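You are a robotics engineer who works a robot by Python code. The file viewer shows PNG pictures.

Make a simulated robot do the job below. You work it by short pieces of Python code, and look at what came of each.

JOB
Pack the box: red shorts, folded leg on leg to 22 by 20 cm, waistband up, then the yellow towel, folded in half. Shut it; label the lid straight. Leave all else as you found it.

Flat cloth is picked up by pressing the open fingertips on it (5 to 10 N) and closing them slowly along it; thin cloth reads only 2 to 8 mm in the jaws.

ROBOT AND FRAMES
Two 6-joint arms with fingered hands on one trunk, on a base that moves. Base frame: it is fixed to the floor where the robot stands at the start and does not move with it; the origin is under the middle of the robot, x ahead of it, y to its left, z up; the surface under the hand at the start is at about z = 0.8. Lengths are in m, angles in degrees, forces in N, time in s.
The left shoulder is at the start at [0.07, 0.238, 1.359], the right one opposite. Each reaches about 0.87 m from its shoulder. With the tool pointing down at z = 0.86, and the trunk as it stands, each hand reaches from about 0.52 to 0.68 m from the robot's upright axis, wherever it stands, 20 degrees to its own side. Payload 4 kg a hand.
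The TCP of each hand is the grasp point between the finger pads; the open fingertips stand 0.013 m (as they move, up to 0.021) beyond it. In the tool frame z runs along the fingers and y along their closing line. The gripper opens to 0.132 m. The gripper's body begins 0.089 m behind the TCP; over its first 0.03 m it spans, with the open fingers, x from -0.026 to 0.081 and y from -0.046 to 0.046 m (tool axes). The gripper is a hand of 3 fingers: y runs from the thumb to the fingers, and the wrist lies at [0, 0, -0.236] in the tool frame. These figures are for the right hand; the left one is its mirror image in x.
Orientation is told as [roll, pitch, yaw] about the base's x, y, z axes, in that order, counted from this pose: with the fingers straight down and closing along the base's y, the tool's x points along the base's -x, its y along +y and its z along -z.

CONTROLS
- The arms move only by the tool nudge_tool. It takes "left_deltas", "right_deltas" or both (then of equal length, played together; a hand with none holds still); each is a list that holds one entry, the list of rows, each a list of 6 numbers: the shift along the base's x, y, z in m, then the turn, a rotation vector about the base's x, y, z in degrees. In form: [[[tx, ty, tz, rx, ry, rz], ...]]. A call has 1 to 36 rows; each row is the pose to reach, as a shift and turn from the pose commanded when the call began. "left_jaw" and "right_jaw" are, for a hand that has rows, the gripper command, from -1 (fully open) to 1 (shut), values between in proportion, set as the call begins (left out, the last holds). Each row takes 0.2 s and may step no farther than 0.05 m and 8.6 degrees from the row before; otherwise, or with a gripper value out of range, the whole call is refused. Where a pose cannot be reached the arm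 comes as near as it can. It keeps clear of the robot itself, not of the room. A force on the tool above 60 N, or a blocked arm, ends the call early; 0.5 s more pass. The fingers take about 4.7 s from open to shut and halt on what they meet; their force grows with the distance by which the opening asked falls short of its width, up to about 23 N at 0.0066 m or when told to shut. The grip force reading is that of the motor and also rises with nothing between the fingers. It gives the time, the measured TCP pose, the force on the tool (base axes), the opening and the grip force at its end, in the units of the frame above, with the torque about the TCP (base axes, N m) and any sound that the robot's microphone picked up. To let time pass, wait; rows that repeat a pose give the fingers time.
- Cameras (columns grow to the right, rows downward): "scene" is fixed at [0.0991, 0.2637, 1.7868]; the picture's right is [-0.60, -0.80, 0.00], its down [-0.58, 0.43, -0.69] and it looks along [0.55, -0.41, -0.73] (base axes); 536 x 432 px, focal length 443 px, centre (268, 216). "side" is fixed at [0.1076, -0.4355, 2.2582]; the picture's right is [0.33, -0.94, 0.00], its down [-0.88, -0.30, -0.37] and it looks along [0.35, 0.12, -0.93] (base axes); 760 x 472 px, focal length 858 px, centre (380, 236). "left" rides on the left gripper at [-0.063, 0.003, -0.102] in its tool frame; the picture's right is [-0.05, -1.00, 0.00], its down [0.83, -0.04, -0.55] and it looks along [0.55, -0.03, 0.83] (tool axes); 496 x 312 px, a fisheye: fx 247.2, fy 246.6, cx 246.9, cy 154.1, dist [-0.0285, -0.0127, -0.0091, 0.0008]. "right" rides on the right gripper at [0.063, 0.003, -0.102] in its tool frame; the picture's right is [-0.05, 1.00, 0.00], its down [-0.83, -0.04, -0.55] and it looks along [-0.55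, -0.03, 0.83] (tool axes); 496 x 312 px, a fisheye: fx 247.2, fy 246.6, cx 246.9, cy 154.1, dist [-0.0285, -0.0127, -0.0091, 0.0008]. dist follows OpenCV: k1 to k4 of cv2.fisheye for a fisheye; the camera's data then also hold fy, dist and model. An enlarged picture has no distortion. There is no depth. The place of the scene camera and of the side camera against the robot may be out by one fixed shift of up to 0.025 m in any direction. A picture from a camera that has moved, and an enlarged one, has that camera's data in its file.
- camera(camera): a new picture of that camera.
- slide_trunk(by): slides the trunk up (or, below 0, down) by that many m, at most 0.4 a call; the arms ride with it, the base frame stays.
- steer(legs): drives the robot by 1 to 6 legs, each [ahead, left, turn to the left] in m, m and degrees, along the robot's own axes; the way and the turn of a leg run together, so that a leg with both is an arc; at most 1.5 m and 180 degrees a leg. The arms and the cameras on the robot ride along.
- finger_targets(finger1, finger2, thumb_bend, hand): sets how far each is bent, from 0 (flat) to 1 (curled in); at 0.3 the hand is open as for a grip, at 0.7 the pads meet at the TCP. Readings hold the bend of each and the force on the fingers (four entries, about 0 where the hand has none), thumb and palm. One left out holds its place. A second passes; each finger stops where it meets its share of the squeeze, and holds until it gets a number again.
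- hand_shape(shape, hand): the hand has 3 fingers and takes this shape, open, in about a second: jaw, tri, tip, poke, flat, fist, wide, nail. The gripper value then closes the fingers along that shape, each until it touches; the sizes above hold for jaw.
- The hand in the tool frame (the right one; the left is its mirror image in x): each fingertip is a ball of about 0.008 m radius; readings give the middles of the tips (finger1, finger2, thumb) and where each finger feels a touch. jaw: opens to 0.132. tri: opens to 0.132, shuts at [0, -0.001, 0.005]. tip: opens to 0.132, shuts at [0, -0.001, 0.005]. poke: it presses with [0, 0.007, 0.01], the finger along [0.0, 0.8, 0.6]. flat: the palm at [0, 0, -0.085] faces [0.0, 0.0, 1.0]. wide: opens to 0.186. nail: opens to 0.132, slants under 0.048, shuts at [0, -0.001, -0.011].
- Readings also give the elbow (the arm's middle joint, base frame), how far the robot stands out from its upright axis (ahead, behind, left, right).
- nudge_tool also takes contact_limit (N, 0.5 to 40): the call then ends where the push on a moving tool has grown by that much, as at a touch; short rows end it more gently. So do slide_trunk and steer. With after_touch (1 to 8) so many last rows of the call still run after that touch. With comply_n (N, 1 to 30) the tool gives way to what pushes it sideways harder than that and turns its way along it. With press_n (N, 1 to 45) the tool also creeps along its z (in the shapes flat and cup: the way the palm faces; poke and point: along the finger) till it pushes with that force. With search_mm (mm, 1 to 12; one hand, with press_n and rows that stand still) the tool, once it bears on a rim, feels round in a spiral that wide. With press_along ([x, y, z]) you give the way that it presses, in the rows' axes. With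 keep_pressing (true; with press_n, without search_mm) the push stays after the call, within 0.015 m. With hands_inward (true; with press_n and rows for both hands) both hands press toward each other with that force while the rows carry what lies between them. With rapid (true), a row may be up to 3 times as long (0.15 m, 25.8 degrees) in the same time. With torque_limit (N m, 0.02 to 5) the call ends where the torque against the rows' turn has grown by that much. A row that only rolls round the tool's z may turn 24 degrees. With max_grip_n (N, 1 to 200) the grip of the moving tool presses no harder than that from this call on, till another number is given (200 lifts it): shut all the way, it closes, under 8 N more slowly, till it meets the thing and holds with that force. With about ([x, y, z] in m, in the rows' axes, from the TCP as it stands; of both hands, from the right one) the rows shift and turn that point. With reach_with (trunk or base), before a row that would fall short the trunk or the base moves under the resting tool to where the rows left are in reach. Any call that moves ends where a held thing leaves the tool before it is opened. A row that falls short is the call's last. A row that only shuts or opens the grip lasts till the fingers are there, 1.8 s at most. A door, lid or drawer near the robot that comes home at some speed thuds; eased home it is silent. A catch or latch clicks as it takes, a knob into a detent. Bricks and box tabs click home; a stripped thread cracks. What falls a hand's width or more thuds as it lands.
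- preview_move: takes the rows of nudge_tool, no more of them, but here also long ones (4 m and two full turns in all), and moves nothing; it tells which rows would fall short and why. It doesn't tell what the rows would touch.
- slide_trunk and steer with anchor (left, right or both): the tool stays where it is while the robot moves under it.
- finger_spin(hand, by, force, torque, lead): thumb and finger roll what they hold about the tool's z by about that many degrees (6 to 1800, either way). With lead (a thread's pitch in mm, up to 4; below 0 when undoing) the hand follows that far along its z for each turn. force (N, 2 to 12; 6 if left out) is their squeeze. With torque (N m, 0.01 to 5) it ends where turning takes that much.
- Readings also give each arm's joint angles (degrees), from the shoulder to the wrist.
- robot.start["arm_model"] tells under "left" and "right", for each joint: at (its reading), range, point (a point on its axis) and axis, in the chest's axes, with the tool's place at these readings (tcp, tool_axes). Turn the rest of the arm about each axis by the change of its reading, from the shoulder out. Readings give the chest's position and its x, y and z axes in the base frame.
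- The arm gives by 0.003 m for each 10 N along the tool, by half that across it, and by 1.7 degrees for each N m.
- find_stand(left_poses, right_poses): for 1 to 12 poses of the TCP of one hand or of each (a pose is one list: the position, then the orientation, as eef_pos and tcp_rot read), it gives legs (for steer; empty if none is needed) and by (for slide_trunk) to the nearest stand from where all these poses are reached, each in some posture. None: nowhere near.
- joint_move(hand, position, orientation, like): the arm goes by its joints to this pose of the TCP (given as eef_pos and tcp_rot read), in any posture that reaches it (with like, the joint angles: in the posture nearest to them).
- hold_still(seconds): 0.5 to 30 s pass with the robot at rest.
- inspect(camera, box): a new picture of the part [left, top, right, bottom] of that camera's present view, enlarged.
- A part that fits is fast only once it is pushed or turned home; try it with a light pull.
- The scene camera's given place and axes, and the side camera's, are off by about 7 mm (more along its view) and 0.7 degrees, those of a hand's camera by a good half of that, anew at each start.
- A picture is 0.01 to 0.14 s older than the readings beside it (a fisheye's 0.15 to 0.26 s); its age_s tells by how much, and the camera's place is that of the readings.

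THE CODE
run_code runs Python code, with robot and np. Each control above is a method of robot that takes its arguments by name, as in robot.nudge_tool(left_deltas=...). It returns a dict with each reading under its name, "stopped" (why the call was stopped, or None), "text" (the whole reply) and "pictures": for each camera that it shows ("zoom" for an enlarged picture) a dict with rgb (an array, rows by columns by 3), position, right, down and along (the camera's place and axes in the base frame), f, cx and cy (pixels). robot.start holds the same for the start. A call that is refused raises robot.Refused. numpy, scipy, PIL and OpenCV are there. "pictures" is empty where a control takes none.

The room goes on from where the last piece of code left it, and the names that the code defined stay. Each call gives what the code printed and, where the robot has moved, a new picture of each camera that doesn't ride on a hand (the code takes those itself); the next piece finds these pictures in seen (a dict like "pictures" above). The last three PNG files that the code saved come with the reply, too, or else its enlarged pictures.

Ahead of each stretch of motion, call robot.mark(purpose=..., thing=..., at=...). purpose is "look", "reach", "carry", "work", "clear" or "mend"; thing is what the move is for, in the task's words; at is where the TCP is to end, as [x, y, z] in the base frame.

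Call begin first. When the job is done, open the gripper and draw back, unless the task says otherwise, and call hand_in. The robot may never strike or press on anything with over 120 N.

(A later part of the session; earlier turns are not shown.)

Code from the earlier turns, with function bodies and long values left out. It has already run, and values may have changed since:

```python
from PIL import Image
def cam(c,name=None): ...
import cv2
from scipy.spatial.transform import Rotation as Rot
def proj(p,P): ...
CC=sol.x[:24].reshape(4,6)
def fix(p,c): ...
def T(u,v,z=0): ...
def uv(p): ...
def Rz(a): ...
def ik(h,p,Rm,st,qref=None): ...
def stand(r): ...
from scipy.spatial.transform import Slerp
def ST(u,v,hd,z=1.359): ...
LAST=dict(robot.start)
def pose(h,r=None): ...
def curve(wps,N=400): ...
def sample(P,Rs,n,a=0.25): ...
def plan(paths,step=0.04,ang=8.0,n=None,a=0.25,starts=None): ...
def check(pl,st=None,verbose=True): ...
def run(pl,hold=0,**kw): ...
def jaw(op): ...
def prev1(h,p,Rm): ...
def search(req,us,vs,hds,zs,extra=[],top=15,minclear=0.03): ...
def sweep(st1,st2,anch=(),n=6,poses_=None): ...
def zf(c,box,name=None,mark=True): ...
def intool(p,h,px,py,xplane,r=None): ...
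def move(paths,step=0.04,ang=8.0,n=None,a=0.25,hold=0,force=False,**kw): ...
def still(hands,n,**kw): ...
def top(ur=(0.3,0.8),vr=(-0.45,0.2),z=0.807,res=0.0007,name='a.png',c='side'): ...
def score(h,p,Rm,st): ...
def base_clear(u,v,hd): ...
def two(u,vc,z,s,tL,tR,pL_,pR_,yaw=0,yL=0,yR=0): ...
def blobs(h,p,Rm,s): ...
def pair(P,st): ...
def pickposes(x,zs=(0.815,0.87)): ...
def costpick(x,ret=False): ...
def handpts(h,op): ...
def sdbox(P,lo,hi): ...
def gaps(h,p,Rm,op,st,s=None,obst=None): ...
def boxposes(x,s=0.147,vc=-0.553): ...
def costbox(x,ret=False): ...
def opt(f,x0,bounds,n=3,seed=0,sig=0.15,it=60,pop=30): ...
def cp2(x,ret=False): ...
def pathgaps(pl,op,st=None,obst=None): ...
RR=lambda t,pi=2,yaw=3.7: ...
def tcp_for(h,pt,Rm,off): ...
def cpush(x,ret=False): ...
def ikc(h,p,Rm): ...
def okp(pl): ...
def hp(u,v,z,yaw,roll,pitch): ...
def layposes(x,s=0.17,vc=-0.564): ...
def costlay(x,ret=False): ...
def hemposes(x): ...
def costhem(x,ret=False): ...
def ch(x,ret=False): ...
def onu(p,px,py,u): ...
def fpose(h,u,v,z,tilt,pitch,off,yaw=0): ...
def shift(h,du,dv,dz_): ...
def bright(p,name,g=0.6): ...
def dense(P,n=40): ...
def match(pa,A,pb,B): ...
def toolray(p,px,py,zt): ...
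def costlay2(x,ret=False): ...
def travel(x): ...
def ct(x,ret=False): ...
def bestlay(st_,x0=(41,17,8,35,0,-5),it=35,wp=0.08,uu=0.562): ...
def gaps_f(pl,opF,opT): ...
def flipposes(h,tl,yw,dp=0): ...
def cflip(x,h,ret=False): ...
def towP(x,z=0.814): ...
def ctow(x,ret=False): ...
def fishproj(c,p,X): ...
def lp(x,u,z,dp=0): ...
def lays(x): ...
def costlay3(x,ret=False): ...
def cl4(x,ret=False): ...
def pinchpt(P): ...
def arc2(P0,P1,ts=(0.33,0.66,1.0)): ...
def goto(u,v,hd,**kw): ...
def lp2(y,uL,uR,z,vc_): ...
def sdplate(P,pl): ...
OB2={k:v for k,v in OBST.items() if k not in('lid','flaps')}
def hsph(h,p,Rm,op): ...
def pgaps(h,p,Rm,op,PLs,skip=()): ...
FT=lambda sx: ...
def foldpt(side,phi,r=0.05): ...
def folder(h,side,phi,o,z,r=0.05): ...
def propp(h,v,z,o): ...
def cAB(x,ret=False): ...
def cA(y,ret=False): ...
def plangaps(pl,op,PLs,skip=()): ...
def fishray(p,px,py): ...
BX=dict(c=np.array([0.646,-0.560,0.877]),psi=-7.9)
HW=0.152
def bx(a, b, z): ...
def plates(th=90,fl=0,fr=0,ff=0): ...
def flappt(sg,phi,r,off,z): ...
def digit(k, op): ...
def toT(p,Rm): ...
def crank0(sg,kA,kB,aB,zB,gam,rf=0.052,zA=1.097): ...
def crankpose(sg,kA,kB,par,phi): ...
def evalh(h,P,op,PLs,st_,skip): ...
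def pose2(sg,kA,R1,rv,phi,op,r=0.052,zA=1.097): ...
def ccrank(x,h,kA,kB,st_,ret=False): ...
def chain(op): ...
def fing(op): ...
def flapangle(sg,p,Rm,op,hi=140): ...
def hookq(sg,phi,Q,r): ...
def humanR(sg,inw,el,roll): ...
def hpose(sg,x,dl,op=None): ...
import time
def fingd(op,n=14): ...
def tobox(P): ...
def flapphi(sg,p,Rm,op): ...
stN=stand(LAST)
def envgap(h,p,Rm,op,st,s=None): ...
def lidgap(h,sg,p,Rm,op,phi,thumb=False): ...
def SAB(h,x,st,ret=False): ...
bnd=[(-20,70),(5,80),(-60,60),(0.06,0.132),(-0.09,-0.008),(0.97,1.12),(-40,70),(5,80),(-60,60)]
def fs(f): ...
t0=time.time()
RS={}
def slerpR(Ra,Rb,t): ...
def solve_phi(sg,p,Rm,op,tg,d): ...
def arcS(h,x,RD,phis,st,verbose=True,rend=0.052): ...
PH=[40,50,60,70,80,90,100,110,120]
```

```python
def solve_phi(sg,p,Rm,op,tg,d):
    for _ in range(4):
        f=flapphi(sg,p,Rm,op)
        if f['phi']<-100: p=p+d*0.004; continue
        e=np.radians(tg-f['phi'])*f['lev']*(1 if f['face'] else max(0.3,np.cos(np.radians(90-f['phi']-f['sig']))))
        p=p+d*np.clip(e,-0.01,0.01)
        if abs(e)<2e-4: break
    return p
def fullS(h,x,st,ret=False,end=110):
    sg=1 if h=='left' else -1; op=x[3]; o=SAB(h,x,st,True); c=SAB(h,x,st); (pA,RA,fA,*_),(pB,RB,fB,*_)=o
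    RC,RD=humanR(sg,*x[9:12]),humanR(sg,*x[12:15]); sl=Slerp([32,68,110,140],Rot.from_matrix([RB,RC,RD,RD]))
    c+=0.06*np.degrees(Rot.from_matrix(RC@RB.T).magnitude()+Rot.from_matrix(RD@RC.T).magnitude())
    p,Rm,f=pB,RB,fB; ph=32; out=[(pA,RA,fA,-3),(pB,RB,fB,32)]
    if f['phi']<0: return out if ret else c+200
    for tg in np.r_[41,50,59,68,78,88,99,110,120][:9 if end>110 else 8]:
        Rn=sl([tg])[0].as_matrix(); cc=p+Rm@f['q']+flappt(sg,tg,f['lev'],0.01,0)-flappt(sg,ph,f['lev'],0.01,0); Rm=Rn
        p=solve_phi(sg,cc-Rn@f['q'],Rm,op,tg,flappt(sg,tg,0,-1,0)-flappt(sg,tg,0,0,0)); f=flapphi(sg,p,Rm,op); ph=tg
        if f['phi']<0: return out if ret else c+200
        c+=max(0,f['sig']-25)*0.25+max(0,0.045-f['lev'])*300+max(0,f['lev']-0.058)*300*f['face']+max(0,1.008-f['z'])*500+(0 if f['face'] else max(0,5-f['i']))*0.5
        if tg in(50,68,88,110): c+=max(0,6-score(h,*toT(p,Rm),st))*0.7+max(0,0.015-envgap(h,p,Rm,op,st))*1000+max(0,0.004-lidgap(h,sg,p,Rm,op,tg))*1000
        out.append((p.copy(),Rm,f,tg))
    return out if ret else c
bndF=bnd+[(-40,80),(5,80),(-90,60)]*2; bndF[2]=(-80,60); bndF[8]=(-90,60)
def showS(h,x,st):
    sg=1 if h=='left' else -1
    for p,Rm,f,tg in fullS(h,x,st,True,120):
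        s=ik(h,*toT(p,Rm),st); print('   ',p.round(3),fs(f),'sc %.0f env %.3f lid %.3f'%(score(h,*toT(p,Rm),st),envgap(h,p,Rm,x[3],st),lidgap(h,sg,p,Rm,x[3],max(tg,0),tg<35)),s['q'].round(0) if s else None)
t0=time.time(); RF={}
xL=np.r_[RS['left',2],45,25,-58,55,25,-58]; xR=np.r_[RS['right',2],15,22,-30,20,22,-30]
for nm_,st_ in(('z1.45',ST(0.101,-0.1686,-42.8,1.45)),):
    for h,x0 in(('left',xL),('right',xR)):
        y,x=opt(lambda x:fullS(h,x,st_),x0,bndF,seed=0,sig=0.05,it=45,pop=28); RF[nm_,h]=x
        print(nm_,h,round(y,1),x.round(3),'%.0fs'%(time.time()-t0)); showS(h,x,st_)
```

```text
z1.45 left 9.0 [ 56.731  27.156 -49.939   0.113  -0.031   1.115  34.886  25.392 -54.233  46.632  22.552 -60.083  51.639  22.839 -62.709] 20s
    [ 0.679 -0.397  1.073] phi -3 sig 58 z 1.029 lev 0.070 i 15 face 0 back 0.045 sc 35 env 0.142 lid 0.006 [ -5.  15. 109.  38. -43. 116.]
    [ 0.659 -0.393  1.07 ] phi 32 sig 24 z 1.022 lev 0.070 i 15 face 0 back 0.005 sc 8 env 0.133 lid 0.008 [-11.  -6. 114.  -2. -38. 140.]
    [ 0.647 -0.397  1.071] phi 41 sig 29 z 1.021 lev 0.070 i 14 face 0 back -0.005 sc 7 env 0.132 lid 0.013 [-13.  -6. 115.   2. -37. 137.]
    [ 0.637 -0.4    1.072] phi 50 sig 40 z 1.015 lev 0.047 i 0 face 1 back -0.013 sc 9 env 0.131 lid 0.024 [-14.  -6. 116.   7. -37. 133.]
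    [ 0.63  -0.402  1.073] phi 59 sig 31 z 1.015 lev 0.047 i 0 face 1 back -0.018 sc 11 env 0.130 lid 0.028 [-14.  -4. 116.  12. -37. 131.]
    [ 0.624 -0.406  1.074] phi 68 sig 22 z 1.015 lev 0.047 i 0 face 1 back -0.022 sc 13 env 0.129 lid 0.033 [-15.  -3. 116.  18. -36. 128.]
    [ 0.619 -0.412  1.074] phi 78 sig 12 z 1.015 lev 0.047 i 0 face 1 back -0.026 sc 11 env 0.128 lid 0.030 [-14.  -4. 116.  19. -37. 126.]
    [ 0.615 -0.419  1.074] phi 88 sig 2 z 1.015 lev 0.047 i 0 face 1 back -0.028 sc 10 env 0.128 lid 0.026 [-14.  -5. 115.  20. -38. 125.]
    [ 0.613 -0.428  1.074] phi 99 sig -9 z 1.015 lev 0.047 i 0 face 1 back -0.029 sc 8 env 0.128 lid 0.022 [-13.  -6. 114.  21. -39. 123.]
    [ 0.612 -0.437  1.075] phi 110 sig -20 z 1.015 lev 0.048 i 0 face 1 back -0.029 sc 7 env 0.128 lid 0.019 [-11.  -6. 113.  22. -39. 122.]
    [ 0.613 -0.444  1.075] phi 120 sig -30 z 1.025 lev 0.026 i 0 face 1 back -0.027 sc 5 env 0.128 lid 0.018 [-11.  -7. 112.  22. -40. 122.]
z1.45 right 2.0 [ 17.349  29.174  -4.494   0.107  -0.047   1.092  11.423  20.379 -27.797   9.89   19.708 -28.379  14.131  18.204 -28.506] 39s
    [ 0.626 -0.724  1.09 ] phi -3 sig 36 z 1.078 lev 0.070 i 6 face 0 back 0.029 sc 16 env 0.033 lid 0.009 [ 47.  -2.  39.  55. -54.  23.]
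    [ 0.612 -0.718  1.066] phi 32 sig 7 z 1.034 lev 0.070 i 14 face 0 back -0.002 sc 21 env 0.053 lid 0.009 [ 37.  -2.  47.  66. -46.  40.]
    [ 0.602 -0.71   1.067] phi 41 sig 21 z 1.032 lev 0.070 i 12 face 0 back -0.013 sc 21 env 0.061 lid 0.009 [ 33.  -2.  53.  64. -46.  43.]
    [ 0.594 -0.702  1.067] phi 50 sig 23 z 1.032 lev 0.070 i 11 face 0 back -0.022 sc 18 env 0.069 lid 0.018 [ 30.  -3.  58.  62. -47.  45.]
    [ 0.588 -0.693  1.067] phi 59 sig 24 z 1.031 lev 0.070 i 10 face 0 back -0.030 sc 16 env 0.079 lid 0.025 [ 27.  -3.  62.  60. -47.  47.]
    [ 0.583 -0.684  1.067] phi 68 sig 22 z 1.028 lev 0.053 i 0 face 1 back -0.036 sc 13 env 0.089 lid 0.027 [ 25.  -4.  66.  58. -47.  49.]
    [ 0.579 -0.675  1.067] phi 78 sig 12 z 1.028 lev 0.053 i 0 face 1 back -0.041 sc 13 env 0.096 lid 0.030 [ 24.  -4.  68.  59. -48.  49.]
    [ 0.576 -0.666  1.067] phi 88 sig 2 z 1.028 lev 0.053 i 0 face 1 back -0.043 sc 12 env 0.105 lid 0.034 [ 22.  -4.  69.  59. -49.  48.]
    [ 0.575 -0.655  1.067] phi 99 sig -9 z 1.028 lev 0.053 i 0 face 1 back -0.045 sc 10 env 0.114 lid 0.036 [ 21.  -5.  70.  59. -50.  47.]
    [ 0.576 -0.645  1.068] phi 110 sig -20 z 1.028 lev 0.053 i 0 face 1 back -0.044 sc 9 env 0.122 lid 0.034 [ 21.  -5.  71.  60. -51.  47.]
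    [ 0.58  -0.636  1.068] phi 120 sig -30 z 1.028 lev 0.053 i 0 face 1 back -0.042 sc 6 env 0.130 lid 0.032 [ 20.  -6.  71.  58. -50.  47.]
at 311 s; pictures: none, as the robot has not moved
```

```python
t0=time.time()
for h in('left','right'):
    y,x=opt(lambda x:fullS(h,x,stN),RF['z1.45',h],bndF,seed=1,sig=0.04,it=55,pop=28); RF['now',h]=x
    print(h,round(y,1),x.round(3),'%.0fs'%(time.time()-t0)); showS(h,x,stN)
```

```text
left 9.3 [ 52.097  12.89  -47.148   0.111  -0.027   1.113  36.275  24.633 -56.396  46.945  28.412 -71.068  51.509  24.793 -74.238] 23s
    [ 0.684 -0.401  1.068] phi -3 sig 50 z 1.020 lev 0.070 i 21 face 0 back 0.054 sc 24 env 0.137 lid 0.005 [ -7.  16. 116.  35. -32. 119.]
    [ 0.66  -0.392  1.066] phi 32 sig 26 z 1.017 lev 0.070 i 15 face 0 back 0.005 sc 8 env 0.129 lid 0.008 [ -8.  -6. 126.  -1. -53. 140.]
    [ 0.651 -0.395  1.067] phi 41 sig 31 z 1.016 lev 0.070 i 14 face 0 back -0.005 sc 8 env 0.127 lid 0.006 [ -8.  -6. 127.   2. -56. 142.]
    [ 0.645 -0.398  1.067] phi 50 sig 40 z 1.010 lev 0.047 i 0 face 1 back -0.012 sc 11 env 0.126 lid 0.010 [ -7.  -5. 128.   5. -58. 144.]
    [ 0.641 -0.4    1.068] phi 59 sig 31 z 1.010 lev 0.047 i 0 face 1 back -0.017 sc 15 env 0.125 lid 0.012 [ -6.  -3. 128.   8. -60. 146.]
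    [ 0.638 -0.404  1.068] phi 68 sig 22 z 1.010 lev 0.047 i 0 face 1 back -0.021 sc 17 env 0.124 lid 0.012 [ -5.  -1. 127.  12. -62. 149.]
    [ 0.633 -0.41   1.069] phi 78 sig 12 z 1.010 lev 0.047 i 0 face 1 back -0.025 sc 16 env 0.123 lid 0.017 [ -6.  -2. 127.  12. -61. 148.]
    [ 0.629 -0.417  1.069] phi 88 sig 2 z 1.010 lev 0.047 i 0 face 1 back -0.027 sc 14 env 0.123 lid 0.021 [ -6.  -3. 127.  13. -60. 146.]
    [ 0.626 -0.424  1.07 ] phi 99 sig -9 z 1.010 lev 0.047 i 0 face 1 back -0.029 sc 12 env 0.123 lid 0.023 [ -6.  -4. 126.  15. -59. 145.]
    [ 0.625 -0.432  1.07 ] phi 110 sig -20 z 1.010 lev 0.047 i 0 face 1 back -0.028 sc 10 env 0.123 lid 0.019 [ -5.  -5. 125.  16. -58. 144.]
    [ 0.626 -0.441  1.07 ] phi 120 sig -30 z 1.010 lev 0.048 i 0 face 1 back -0.026 sc 7 env 0.123 lid 0.017 [ -4.  -7. 124.  15. -58. 143.]
right 1.7 [ 19.306  20.98   -7.635   0.105  -0.046   1.094  11.748  16.732 -28.173  10.012  18.492 -28.069  15.248  17.214 -30.209] 47s
    [ 0.627 -0.724  1.088] phi -3 sig 35 z 1.072 lev 0.070 i 8 face 0 back 0.030 sc 11 env 0.023 lid 0.010 [ 46.  -1.  52.  60. -60.  31.]
    [ 0.613 -0.718  1.068] phi 32 sig 15 z 1.033 lev 0.070 i 15 face 0 back 0.001 sc 21 env 0.053 lid 0.010 [ 35.  -2.  63.  59. -52.  54.]
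    [ 0.604 -0.711  1.067] phi 41 sig 4 z 1.033 lev 0.070 i 15 face 0 back -0.010 sc 21 env 0.060 lid 0.009 [ 33.  -2.  68.  57. -53.  57.]
    [ 0.596 -0.702  1.067] phi 50 sig 9 z 1.033 lev 0.070 i 14 face 0 back -0.019 sc 17 env 0.069 lid 0.017 [ 30.  -3.  72.  54. -54.  59.]
    [ 0.59  -0.693  1.067] phi 59 sig 25 z 1.031 lev 0.070 i 12 face 0 back -0.027 sc 15 env 0.079 lid 0.023 [ 28.  -3.  76.  52. -54.  61.]
    [ 0.586 -0.684  1.066] phi 68 sig 22 z 1.028 lev 0.049 i 0 face 1 back -0.033 sc 12 env 0.089 lid 0.024 [ 26.  -4.  79.  50. -55.  63.]
    [ 0.582 -0.676  1.067] phi 78 sig 12 z 1.028 lev 0.049 i 0 face 1 back -0.037 sc 12 env 0.096 lid 0.028 [ 25.  -4.  81.  50. -56.  63.]
    [ 0.579 -0.667  1.067] phi 88 sig 2 z 1.028 lev 0.049 i 0 face 1 back -0.040 sc 11 env 0.103 lid 0.032 [ 24.  -5.  82.  51. -57.  63.]
    [ 0.578 -0.658  1.068] phi 99 sig -9 z 1.028 lev 0.049 i 0 face 1 back -0.041 sc 10 env 0.109 lid 0.033 [ 24.  -5.  83.  52. -58.  62.]
    [ 0.579 -0.649  1.068] phi 110 sig -20 z 1.028 lev 0.049 i 0 face 1 back -0.040 sc 9 env 0.113 lid 0.031 [ 23.  -5.  83.  53. -59.  62.]
    [ 0.582 -0.641  1.068] phi 120 sig -30 z 1.028 lev 0.049 i 0 face 1 back -0.038 sc 7 env 0.121 lid 0.029 [ 23.  -7.  84.  51. -59.  62.]
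at 311 s; pictures: none, as the robot has not moved
```

```python
def dense_hand(h,op):
    H=handpts(h,op); Q,r=fingd(op,6); Tq=Q[:11].copy(); Tq[:,0]=0; Tq[:,1]*=-1
    return np.vstack([H[:,:3],Q,Tq]),np.r_[H[:,3],r,r[:11]]
def rowgaps(h,p,r,op0,op1,PLs,st=None,env=True):
    out=[]
    for i in range(len(p)):
        op=op0+np.clip(op1-op0,-0.028*0.2*(i+1),0.028*0.2*(i+1)); Rm=r[i].as_matrix(); H,rr=dense_hand(h,op); P=uv(H@Rm.T+p[i])
        g={k:float((sdplate(P,v)-rr).min()) for k,v in PLs.items()}
        if env: g.update(gaps(h,p[i],Rm,op,st or stand(LAST),None,OB2))
        k=min(g,key=g.get); out.append((k,g[k]))
    return out
def prg(G): print(' '.join('%s:%.0f'%(k,v*1000) for k,v in G))
xSL=RF['now','left'].copy(); xSR=RF['now','right'].copy()
for iA,eA,rA in((44,22,-45),(45,20,-48),(46,18,-48),(47,20,-50),(48,22,-52)):
    xSL[:3]=iA,eA,rA; p,Rm,f,*o=SAB('left',xSL,stN,True)[0]; print(iA,eA,rA,p.round(3),fs(f),np.round(o,3))
```

```text
44 22 -45 [ 0.676 -0.391  1.073] phi 1 sig 39 z 1.027 lev 0.070 i 14 face 0 back 0.037 [20.03   0.144  0.008]
45 20 -48 [ 0.675 -0.393  1.07 ] phi 7 sig 34 z 1.024 lev 0.070 i 17 face 0 back 0.036 [21.157  0.138  0.008]
46 18 -48 [ 0.677 -0.395  1.069] phi 6 sig 40 z 1.022 lev 0.070 i 18 face 0 back 0.040 [22.386  0.137  0.008]
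47 20 -50 [ 0.675 -0.395  1.068] phi 8 sig 50 z 1.021 lev 0.070 i 17 face 0 back 0.036 [21.84   0.135  0.008]
48 22 -52 [ 0.673 -0.394  1.068] phi 11 sig 44 z 1.021 lev 0.070 i 17 face 0 back 0.033 [21.356  0.133  0.007]
at 311 s; pictures: none, as the robot has not moved
```

```python
xSL[:3]=44,22,-42
oL_=SAB('left',xSL,stN,True); oR_=SAB('right',xSR,stN,True)
print(oL_[0][0].round(3),fs(oL_[0][2])); print(oR_[0][0].round(3),fs(oR_[0][2]))
bdir=Rz(BX['psi'])@[0,1.,0]; adir=Rz(BX['psi'])@[1.,0,0]
AL=(oL_[0][0]+bdir*0.006-adir*0.005,oL_[0][1]); AR=(oR_[0][0]-bdir*0.006-adir*0.005,oR_[0][1])
print(fs(flapphi(1,*AL,xSL[3])),fs(flapphi(-1,*AR,xSR[3])))
def curT(h): p,Rm=pose(h); return uv(p),Rz(-5)@Rm
PL0=plates(90,0,0,0); PL12=plates(90,0,10,0)
def mk(h,A,x,n):
    p0,R0_=curT(h); W=[]
    for k,t in enumerate((0.33,0.66)):
        W.append(toT(p0+(A[0]-p0)*t+x[3*k:3*k+3],slerpR(R0_,A[1],np.clip(t+x[6+k],0,1))))
    return W+[toT(*A)]
def capp(h,A,op,x,n=16):
    P,Rs=curve([pose(h)]+mk(h,A,x,n),100); p,r=sample(P,Rs,n); G=rowgaps(h,p,r,0.059,op,PL0,env=False); g=np.array([v for k,v in G]); tg=np.r_[np.linspace(-0.004,0.008,4),np.full(n-7,0.008),0.006,0.005,0.004]
    w=0
    if h=='right':
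        w=sum(max(0,-0.778-uv(p[i]-0.2364*r[i].as_matrix()[:,2])[1]) for i in range(n))*200
    return np.maximum(0,tg-g).sum()*1000+np.linalg.norm(np.diff(np.vstack([pose(h)[0],p]),axis=0),axis=1).sum()*30+np.abs(x[6:]).sum()*2+w
APP={}
for h,A,op in(('left',AL,xSL[3]),('right',AR,xSR[3])):
    y,x=opt(lambda x:capp(h,A,op,x),np.zeros(8),[(-0.08,0.08)]*6+[(-0.25,0.25)]*2,sig=0.12,it=25,pop=20); APP[h]=mk(h,A,x,16); print(h,round(y,1),x.round(3),[uv(w[0]).round(3) for w in APP[h]])
plA=plan(APP,step=0.03,ang=7.5,n=16); check(plA)
for h,op in(('left',xSL[3]),('right',xSR[3])): prg(rowgaps(h,plA[h][0],plA[h][1],0.059,op,PL0))
```

```text
[ 0.679 -0.39   1.075] phi -5 sig 53 z 1.029 lev 0.070 i 11 face 0 back 0.041
[ 0.627 -0.724  1.088] phi -3 sig 35 z 1.072 lev 0.070 i 8 face 0 back 0.030
phi -4 sig 53 z 1.028 lev 0.070 i 7 face 0 back 0.036 phi -6 sig 35 z 1.068 lev 0.070 i 2 face 0 back 0.025
left 9.5 [-0.07   0.064 -0.023  0.034  0.064  0.006  0.242 -0.132] [array([ 0.542, -0.429,  1.046]), array([ 0.677, -0.375,  1.078]), array([ 0.674, -0.384,  1.075])]
right 9.7 [ 0.039  0.02   0.051  0.01   0.007  0.017 -0.207  0.011] [array([ 0.637, -0.73 ,  1.131]), array([ 0.619, -0.733,  1.101]), array([ 0.621, -0.73 ,  1.088])]
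 plan left rows 29 margin 2 maxdq 11 v range -0.34 0.09 bad [] qend [ -7.  10. 125.  14. -50. 129.] elbow [0.34 0.01 1.04]
 plan right rows 29 margin 14 maxdq 3 v range -0.78 -0.54 bad [] qend [ 46.  -0.  53.  60. -61.  31.] elbow [ 0.17 -0.56  1.16]
lid:-4 lid:-0 lid:5 lid:13 lid:21 lid:29 lid:36 lid:42 lid:45 lid:48 lid:50 lid:51 fL:40 fL:20 fL:-6 fL:1 fL:26 fL:39 fL:38 lid:34 lid:29 lid:24 lid:20 lid:15 lid:11 lid:8 lid:6 fL:5 fL:4
fR:-10 fR:-6 fR:1 fR:10 fF:21 fF:19 fF:19 fR:19 fR:17 fR:16 lid:17 lid:18 lid:19 lid:20 lid:21 lid:21 rwall:20 rwall:17 rwall:15 rwall:13 fR:12 fR:11 fR:9 fR:8 fR:7 fR:6 fR:5 fR:4 fR:4
at 311 s; pictures: none, as the robot has not moved
```

```python
def wps(h,A,L):
    p0,R0_=curT(h); return [toT(np.array(q[:3]),slerpR(R0_,A[1],q[3])) for q in L]+[toT(*A)]
APP={'left':wps('left',AL,[(0.585,-0.43,1.068,0.25),(0.625,-0.345,1.072,0.6),(0.668,-0.352,1.075,0.92)]),
     'right':wps('right',AR,[(0.618,-0.748,1.10,0.22),(0.62,-0.738,1.097,0.62)])}
plA=plan(APP,step=0.035,ang=8,n=16); check(plA)
for h,op in(('left',xSL[3]),('right',xSR[3])): prg(rowgaps(h,plA[h][0],plA[h][1],0.059,op,PL0))
```

```text
plan left rows 20 margin 9 maxdq 14 v range -0.33 0.14 bad [] qend [ -7.  10. 125.  14. -50. 129.] elbow [0.34 0.01 1.04]
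 plan right rows 20 margin 18 maxdq 4 v range -0.78 -0.54 bad [] qend [ 46.  -0.  53.  60. -61.  31.] elbow [ 0.17 -0.56  1.16]
lid:-4 lid:-3 lid:-2 lid:1 lid:3 lid:5 lid:5 fL:5 fL:3 fL:-3 fL:-7 fL:8 fL:14 fL:18 fL:21 fL:22 fL:16 lid:10 fL:6 fL:4
fR:-10 fR:-4 fR:5 fR:17 fR:28 fR:27 rwall:28 rwall:23 rwall:19 rwall:15 rwall:12 rwall:11 rwall:10 rwall:10 rwall:11 lid:9 lid:7 fR:5 fR:4 fR:4
at 311 s; pictures: none, as the robot has not moved
```

```python
APP={'left':wps('left',AL,[(0.573,-0.45,1.068,0.22),(0.603,-0.35,1.072,0.6),(0.662,-0.348,1.075,0.92)]),
     'right':wps('right',AR,[(0.618,-0.745,1.10,0.22),(0.62,-0.73,1.10,0.62)])}
plA=plan(APP,step=0.035,ang=8,n=16); check(plA); print(okp(plA))
for h,op in(('left',xSL[3]),('right',xSR[3])): prg(rowgaps(h,plA[h][0],plA[h][1],0.059,op,PL0))
print(jaw(xSL[3]),jaw(xSR[3]))
```

```text
plan left rows 19 margin 9 maxdq 14 v range -0.33 0.13 bad [] qend [ -7.  10. 125.  14. -50. 129.] elbow [0.34 0.01 1.04]
 plan right rows 19 margin 18 maxdq 5 v range -0.78 -0.54 bad [] qend [ 46.  -0.  53.  60. -61.  31.] elbow [ 0.17 -0.56  1.16]
True
lid:-4 lid:-2 lid:2 lid:7 lid:13 lid:16 lid:16 fL:16 fL:12 fL:8 fL:6 fL:7 fL:14 fL:18 fL:21 fL:17 fL:10 fL:5 fL:4
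fR:-10 fR:-4 fR:6 fR:19 fR:27 fR:27 fR:28 rwall:28 rwall:25 fR:21 fR:16 fR:13 fR:10 fR:9 fR:8 fR:6 fR:5 fR:4 fR:4
-0.6811367279801375 -0.5945647834526646
at 311 s; pictures: scene, side
```

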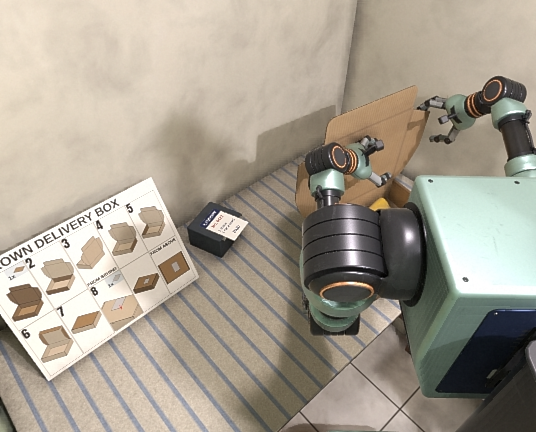

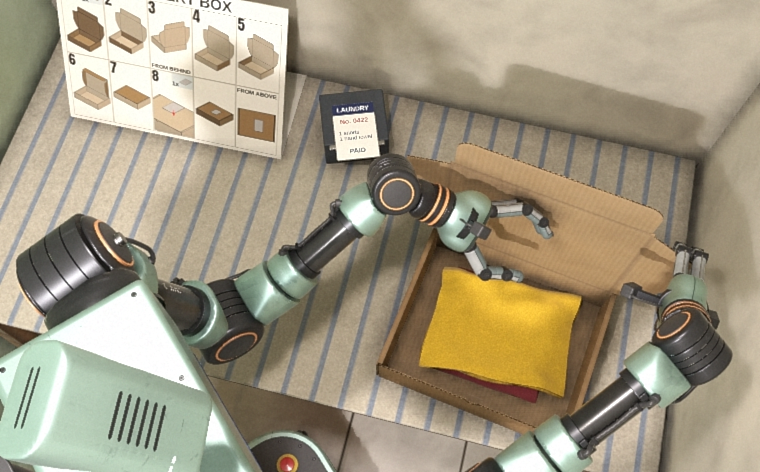

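```python
def plpts(pl):
    o,e1,e2,poly=pl; return [T(*(o+e1*a+e2*b)) for a,b in poly]
def overlay(c,box,name,PLs,extra=()):
    r=robot.inspect(camera=c,box=box); p=r['pictures']['zoom']
    if c in CC: p=fix(p,c)
    im=np.ascontiguousarray(p['rgb']).copy()
    for k,v in PLs.items():
        px=np.array([proj(p,q) for q in plpts(v)]).reshape(-1,2); cv2.polylines(im,[np.round(px*16).astype(np.int32)],True,(0,255,255),1,cv2.LINE_AA,4)
    for q in extra: cv2.circle(im,tuple(np.round(np.array(proj(p,T(*q))).ravel()[:2]).astype(int).tolist()),3,(255,0,255),1)
    Image.fromarray(im).save(name); return p
```

```text
at 311 s; pictures: none, as the robot has not moved
```

```python
def overlay(c,box,name,PLs,extra=()):
    p=robot.inspect(camera=c,box=box)['pictures']['zoom']
    if c in('side','scene'): p=fix(p,c)
    im=np.ascontiguousarray(p['rgb']).copy()
    for k,v in PLs.items():
        px=proj(p,np.array(plpts(v))); cv2.polylines(im,[np.round(px*16).astype(np.int32)],True,(0,255,255),1,cv2.LINE_AA,4)
    for q in extra: cv2.circle(im,tuple(np.round(proj(p,T(*q))).astype(int).tolist()),3,(255,0,255),1)
    Image.fromarray(im).save(name); return p
corn=lambda:[bx(-0.263,0.165,0.878),bx(-0.263,-0.165,0.878),bx(0,0.165,0.878),bx(0,-0.165,0.878)]
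overlay('side',[360,130,720,460],'a.png',plates(90,0,12,0),corn()); overlay('scene',[280,70,460,230],'b.png',plates(90,0,12,0),corn());
```

```text
at 311 s; pictures: a.png, b.png
```

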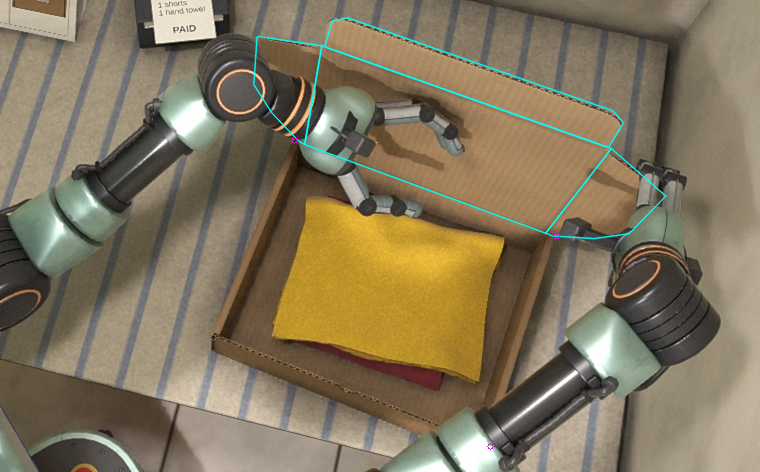

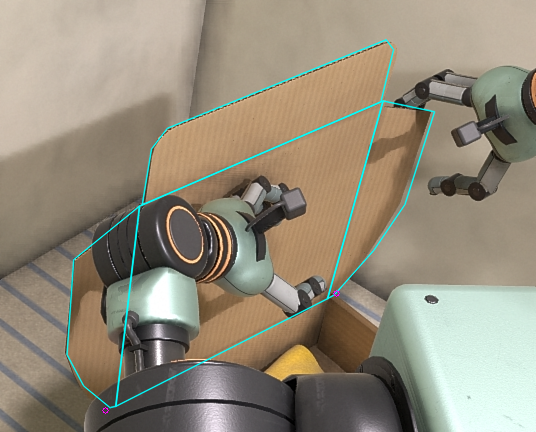

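```python
APP={'left':wps('left',AL,[(0.57,-0.447,1.068,0.22),(0.598,-0.344,1.072,0.6),(0.661,-0.345,1.075,0.92)]),
     'right':wps('right',AR,[(0.618,-0.745,1.10,0.22),(0.62,-0.73,1.10,0.62)])}
plA=plan(APP,step=0.035,ang=8,n=16); assert check(plA)
prg(rowgaps('left',plA['left'][0],plA['left'][1],0.059,xSL[3],PL0))
robot.mark(purpose='reach',thing='both side flaps of the lid',at=T(*AL[0]).tolist())
run(plA,left_jaw=jaw(xSL[3]),right_jaw=jaw(xSR[3]))
overlay('side',[360,130,720,460],'a.png',plates(90,0,0,0),corn()); 
pL_=cam('left','l.png'); pR_=cam('right','r.png')
```

```text
plan left rows 20 margin 9 maxdq 15 v range -0.33 0.14 bad [] qend [ -7.  10. 125.  14. -50. 129.] elbow [0.34 0.01 1.04]
 plan right rows 20 margin 18 maxdq 5 v range -0.78 -0.54 bad [] qend [ 46.  -0.  53.  60. -61.  31.] elbow [ 0.17 -0.56  1.16]
lid:-4 lid:-2 lid:2 lid:8 lid:14 lid:18 lid:19 fL:19 fL:18 fL:15 fL:12 fL:14 fL:14 fL:19 fL:22 fL:24 fL:16 fL:9 fL:5 fL:4
t=316.1 stopped=None base [ 0.1012 -0.1677  1.3611] hd -42.8
  left uvz [ 0.6749 -0.3836  1.0749] yaw,roll,pitch [ 16.2 -47.1 -56.6] F [-0.3  0.7 -0.6] open 0.1119 grip 0.0 ff [0.0, 0.0, 0.1, 0.1, 0.0, 0.1] q [-7.3, 10.7, 0.0, 125.4, 14.8, -49.4, 129.3]
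  right uvz [ 0.6222 -0.7285  1.0862] yaw,roll,pitch [177.   10.6 -68.4] F [-0.3  0.2  0.4] open 0.1053 grip 0.1 ff [0.1, 0.0, 0.0, 0.0, 0.0, 0.0] q [45.2, -0.3, 0.0, 53.2, 59.7, -60.7, 30.5]
   left joints allow a turn about the tool's z of: [300.0, -40.0] | right joints allow a turn about the tool's z of: [140.0, -200.0]
at 316 s; pictures: scene, side, a.png, l.png, r.png
```

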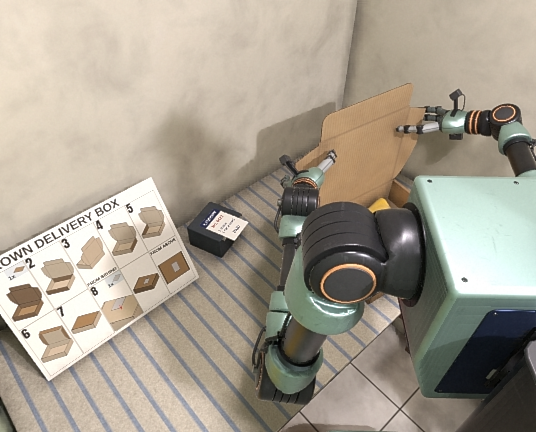

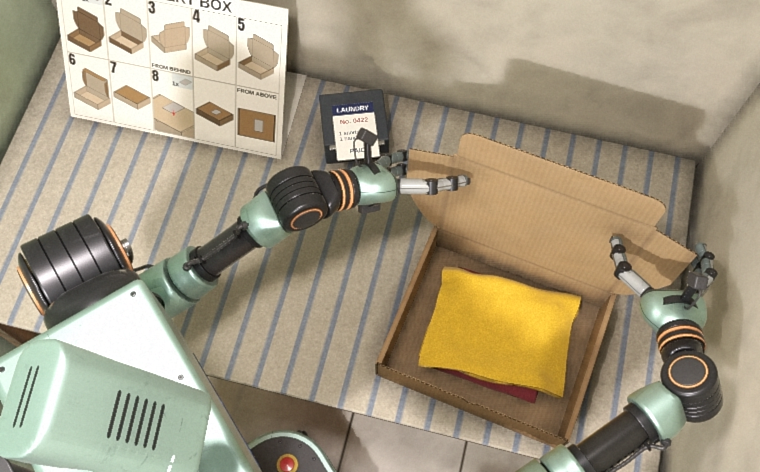

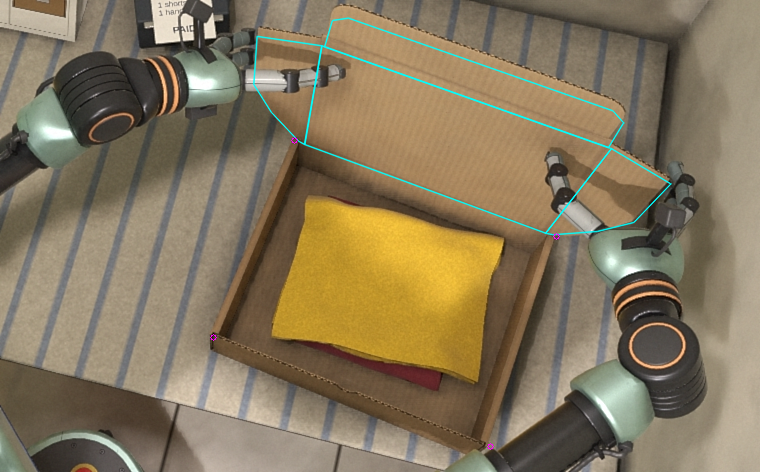

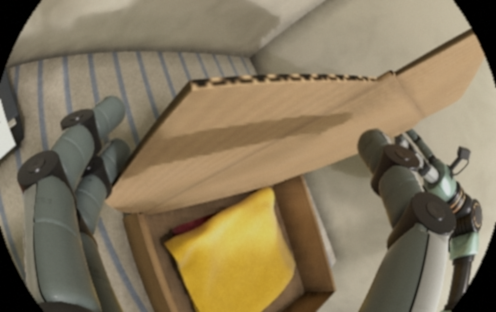

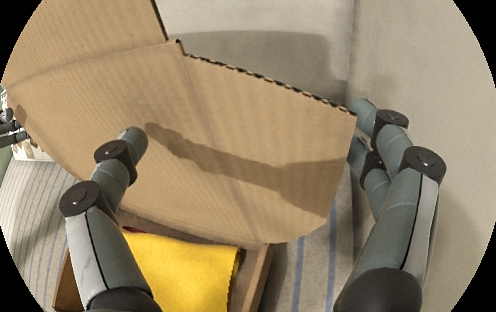

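```python
def ovp(p,name,PLs,extra=(),k=2):
    im=cv2.resize(np.ascontiguousarray(p['rgb']),None,fx=k,fy=k,interpolation=cv2.INTER_CUBIC)
    for key,v in PLs.items():
        P=np.array(plpts(v)); P=np.vstack([np.linspace(P[i],P[(i+1)%len(P)],12) for i in range(len(P))])
        ok=(P-p['position'])@p['along']>0.0; px=(proj(p,P[ok])+0.5)*k-0.5
        if len(px)>1: cv2.polylines(im,[np.round(px*16).astype(np.int32)],False,(0,255,255),1,cv2.LINE_AA,4)
    for q in extra: cv2.circle(im,tuple(np.round(proj(p,T(*q))*k).astype(int).tolist()),4,(255,0,255),1)
    Image.fromarray(im).save(name)
PLx=plates(92,0,4,0)
overlay('side',[360,110,720,335],'a.png',PLx,corn()); ovp(pL_,'l.png',PLx,corn()); ovp(pR_,'r.png',PLx,corn())
```

```text
at 316 s; pictures: a.png, l.png, r.png
```

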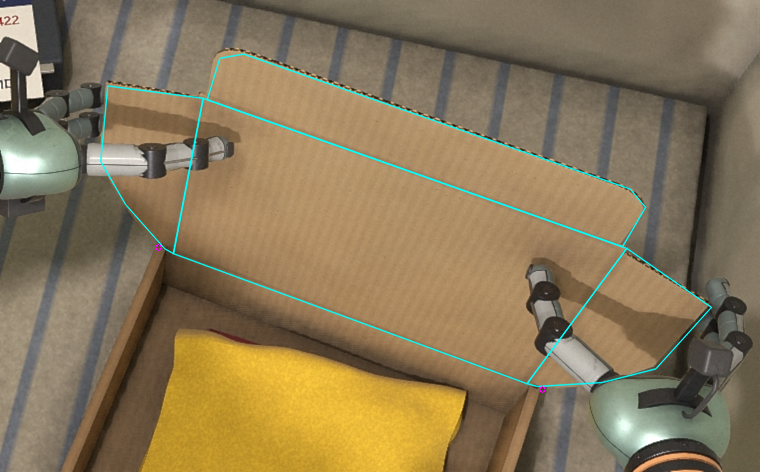

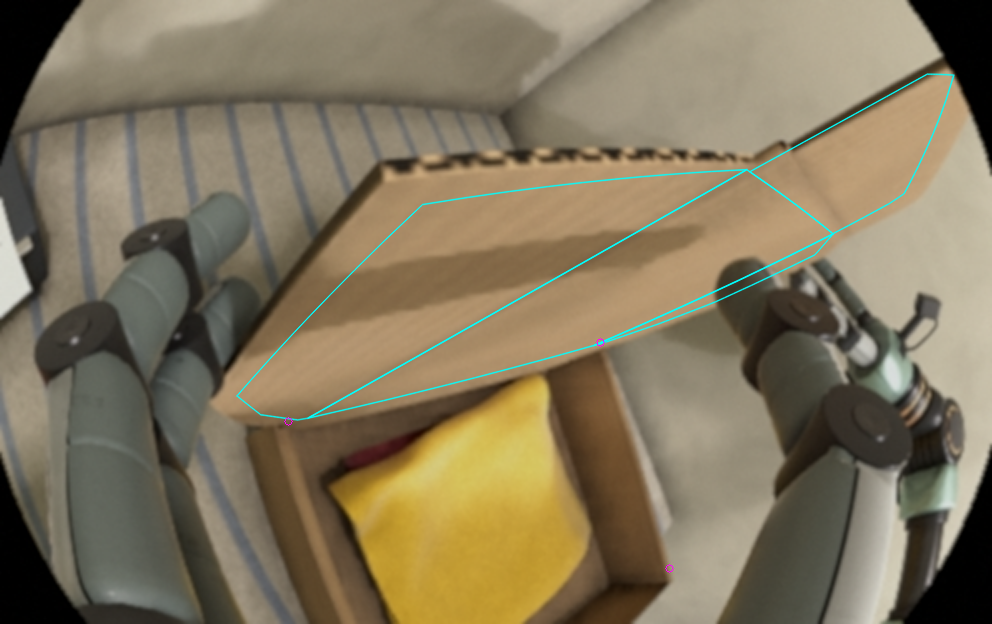

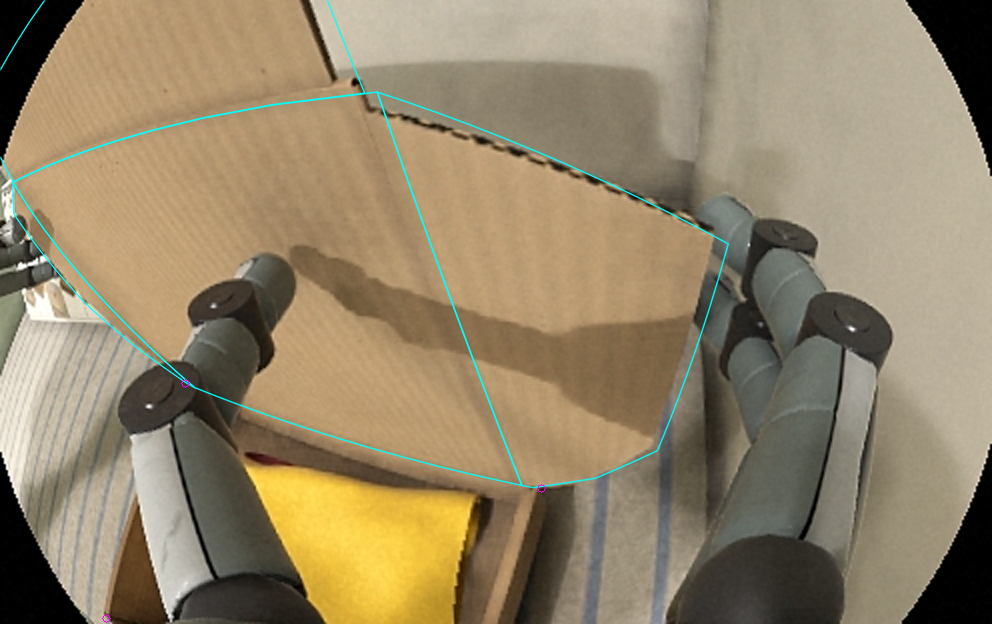

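```python
BX['c']=BX['c']+bdir*0.0025
FS={'left':fullS('left',xSL,stN,True,120),'right':fullS('right',xSR,stN,True,120)}
W={}
for h,sg,x in(('left',1,xSL),('right',-1,xSR)):
    (pA,RA,*_),(pB,RB,*_)=FS[h][:2]; Tp=pA+RA@digit(2,x[3]); W[h]=[]
    for t in(0.15,0.35,0.55,0.78,1):
        Rm=slerpR(RA,RB,t); p=Tp-Rm@digit(2,x[3]); W[h].append(toT(p,Rm)); print(h,t,p.round(3),fs(flapphi(sg,p,Rm,x[3])))
pl1_=plan(W,step=0.01,ang=2.5,n=10); check(pl1_)
```

```text
left 0.15 [ 0.676 -0.388  1.073] phi 1 sig 52 z 1.027 lev 0.070 i 12 face 0 back 0.036
left 0.35 [ 0.672 -0.388  1.071] phi 9 sig 38 z 1.025 lev 0.070 i 14 face 0 back 0.029
left 0.55 [ 0.669 -0.388  1.07 ] phi 16 sig 29 z 1.023 lev 0.070 i 15 face 0 back 0.022
left 0.78 [ 0.664 -0.388  1.068] phi 24 sig 30 z 1.020 lev 0.070 i 15 face 0 back 0.013
left 1 [ 0.66  -0.389  1.066] phi 32 sig 26 z 1.017 lev 0.070 i 15 face 0 back 0.005
right 0.15 [ 0.625 -0.722  1.085] phi 2 sig 32 z 1.066 lev 0.070 i 9 face 0 back 0.026
right 0.35 [ 0.622 -0.721  1.08 ] phi 8 sig 33 z 1.058 lev 0.070 i 10 face 0 back 0.020
right 0.55 [ 0.62  -0.72   1.076] phi 15 sig 34 z 1.050 lev 0.070 i 11 face 0 back 0.014
right 0.78 [ 0.616 -0.718  1.072] phi 23 sig 15 z 1.041 lev 0.070 i 14 face 0 back 0.007
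right 1 [ 0.614 -0.716  1.068] phi 32 sig 15 z 1.033 lev 0.070 i 15 face 0 back 0.001
 plan left rows 14 margin 9 maxdq 2 v range -0.24 0.01 bad [] qend [ -8.  -6. 126.  -0. -53. 141.] elbow [ 0.28 -0.05  1.04]
 plan right rows 14 margin 21 maxdq 2 v range -0.77 -0.52 bad [] qend [ 35.  -2.  64.  59. -52.  54.] elbow [ 0.15 -0.52  1.12]
at 316 s; pictures: none, as the robot has not moved
```

```python
robot.mark(purpose='work',thing='fold both side flaps of the lid inward',at=T(*FS['left'][8][0]).tolist())
pl1_=plan(W,step=0.012,ang=3.2,n=10)
run(pl1_,contact_limit=22)
print(LAST['left_touch'],LAST['right_touch'],LAST['left_bend'],LAST['right_bend'])
PLx=plates(90,32,32,0)
overlay('side',[360,130,720,460],'a.png',PLx,corn()); pL_=cam('left',None) if 0 else robot.camera(camera='left')['pictures']['left']; pR_=robot.camera(camera='right')['pictures']['right']
ovp(pL_,'l.png',PLx,corn()); ovp(pR_,'r.png',PLx,corn())
```

```text
t=318.8 stopped=None base [ 0.0998 -0.1675  1.3611] hd -42.8
  left uvz [ 0.6593 -0.3874  1.0672] yaw,roll,pitch [ 33.5 -38.9 -56.7] F [1.2 6.8 1.3] open 0.1117 grip 0.0 ff [0.0, 5.8, 0.0, 0.0, 0.1, 0.1] q [-7.8, -5.2, 0.0, 127.1, -0.8, -54.5, 140.9]
  right uvz [ 0.6115 -0.7189  1.0699] yaw,roll,pitch [154.1   3.6 -73.3] F [-2.3 -7.5  3.8] open 0.1058 grip 0.0 ff [0.2, 8.4, 0.1, 0.0, 1.5, 0.0] q [35.3, -2.1, 0.0, 64.1, 58.6, -52.2, 53.5]
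   left joints allow a turn about the tool's z of: [310.0, -30.0] | right joints allow a turn about the tool's z of: [110.0, -220.0]
[None, [0.0165, 0.0629, -0.0169], None] [None, [-0.0142, 0.0615, -0.0148], [0.0048, -0.067, 0.0129]] [0.37, 0.36, 0.36] [0.38, 0.37, 0.38]
at 319 s; pictures: scene, side, a.png, l.png, r.png
```

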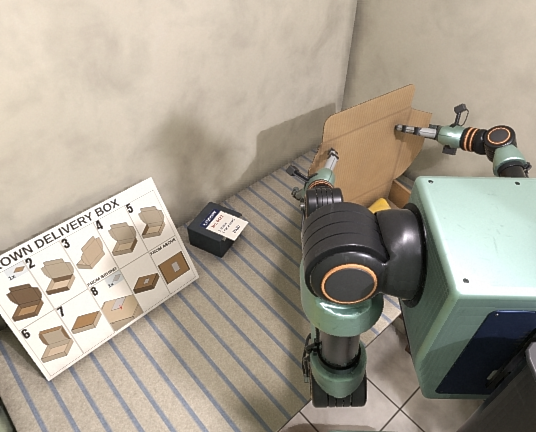

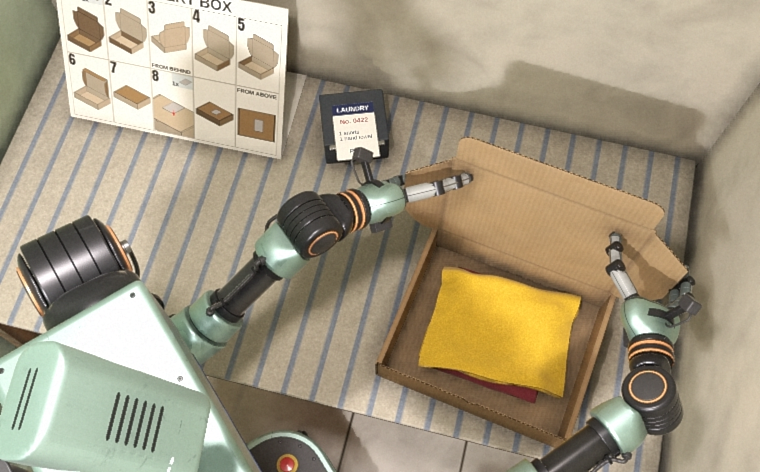

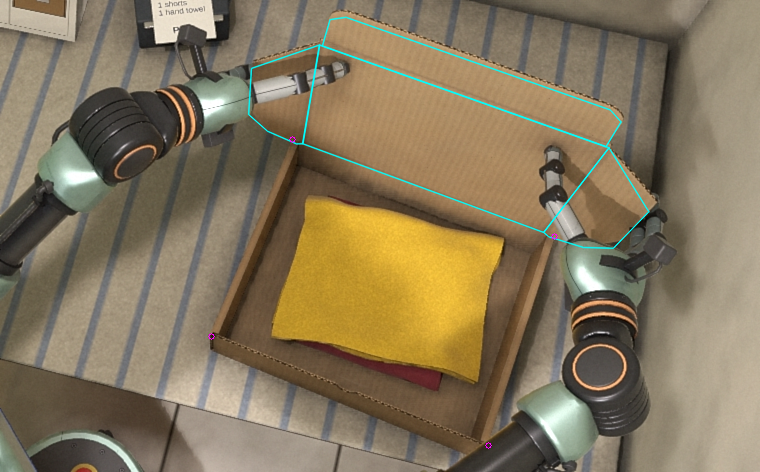

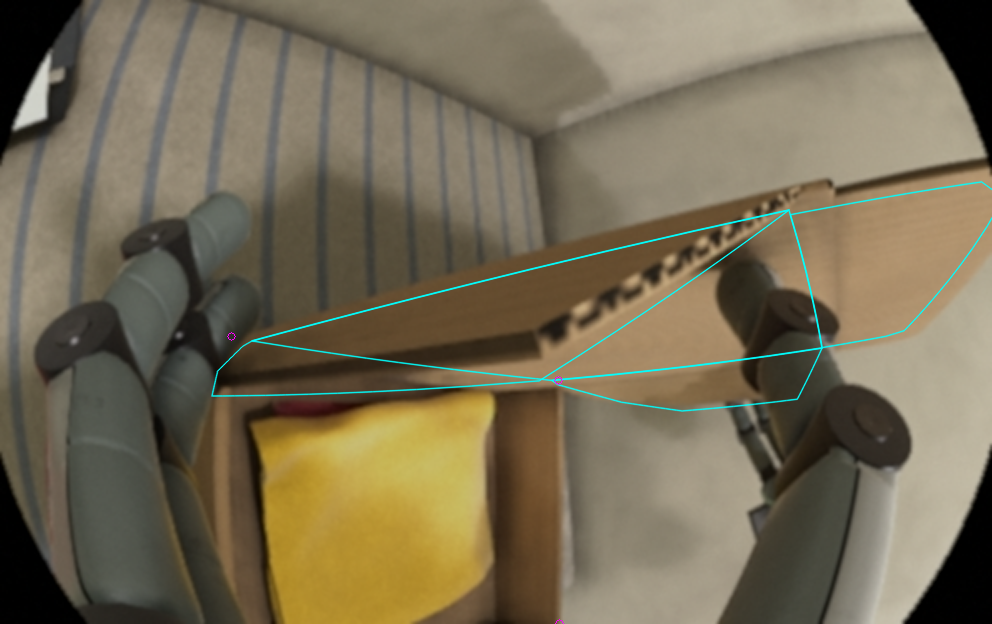

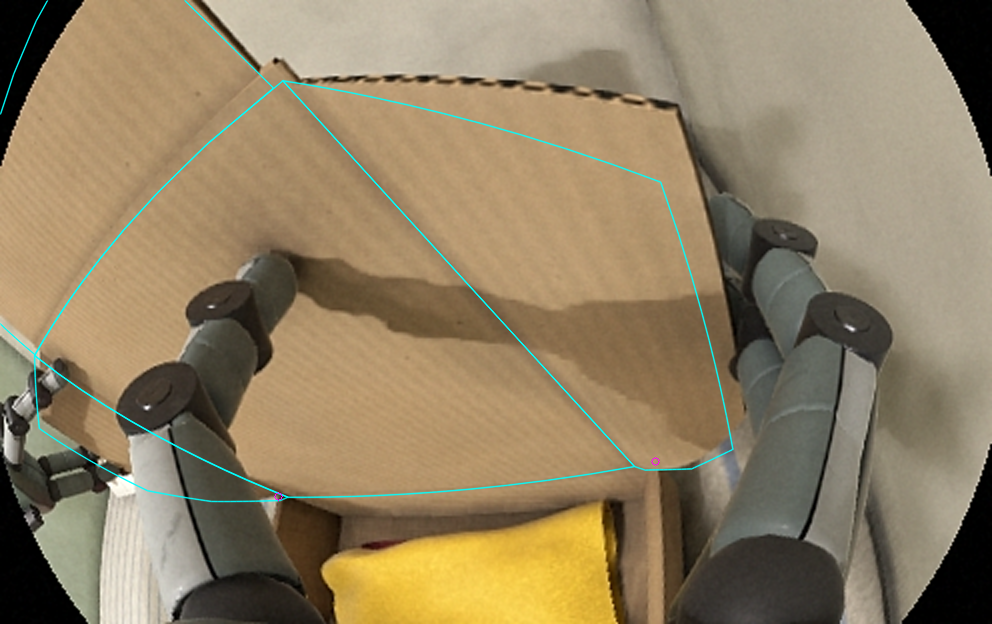

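```python
def touchinfo():
    for h,sg in(('left',1),('right',-1)):
        p,Rm=curT(h); F=uv(LAST[h+'_force'])@Rz(BX['psi'])
        for k,t in enumerate(LAST[h+'_touch']):
            if t is not None:
                B=tobox(p+Rm@np.array(t))[0]; x=sg*B[1]-HW; y=-B[0]
                print(h,k,'box',B.round(4),'rho %.4f ang %.1f'%(np.hypot(x,y),np.degrees(np.arctan2(y,x))),'F box',F.round(1),'tau %.3f'%(x*F[0]+y*sg*F[1]))
touchinfo()
for h,sg,x in(('left',1,xSL),('right',-1,xSR)):
    print(h,fs(flapphi(sg,*curT(h),x[3])))
    for p,Rm,f,tg in FS[h][1:]:
        t=[t for t in LAST[h+'_touch'][:2] if t is not None][0]; B=tobox(p+Rm@np.array(t))[0]; xx=sg*B[1]-HW; y=-B[0]
        print('   ',tg,'stuck point rho %.4f ang %.1f'%(np.hypot(xx,y),np.degrees(np.arctan2(y,xx))))
```

```text
left 1 box [-0.0313  0.2122  1.019 ] rho 0.0678 ang 27.5 F box [0.3 6.9 1.3] tau 0.232
right 1 box [-0.0279 -0.2173  1.0353] rho 0.0710 ang 23.2 F box [-1.2 -7.8  3.8] tau 0.138
right 2 box [-0.0021 -0.1038  1.0994] rho 0.0482 ang 177.5 F box [-1.2 -7.8  3.8] tau 0.075
left phi 31 sig 39 z 1.016 lev 0.070 i 13 face 0 back 0.004
    32 stuck point rho 0.0654 ang 27.6
    41 stuck point rho 0.0662 ang 37.7
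    50 stuck point rho 0.0675 ang 45.1
    59 stuck point rho 0.0681 ang 50.7
    68 stuck point rho 0.0682 ang 56.3
    78 stuck point rho 0.0681 ang 63.1
    88 stuck point rho 0.0674 ang 69.8
    99 stuck point rho 0.0661 ang 77.3
    110 stuck point rho 0.0641 ang 84.9
    120 stuck point rho 0.0620 ang 92.4
right phi 27 sig 21 z 1.035 lev 0.070 i 12 face 0 back -0.000
    32 stuck point rho 0.0666 ang 23.6
    41 stuck point rho 0.0664 ang 34.3
    50 stuck point rho 0.0666 ang 44.6
    59 stuck point rho 0.0672 ang 54.7
    68 stuck point rho 0.0679 ang 63.6
    78 stuck point rho 0.0689 ang 70.5
    88 stuck point rho 0.0693 ang 77.4
    99 stuck point rho 0.0692 ang 84.9
    110 stuck point rho 0.0684 ang 92.5
    120 stuck point rho 0.0673 ang 99.9
at 319 s; pictures: none, as the robot has not moved
```

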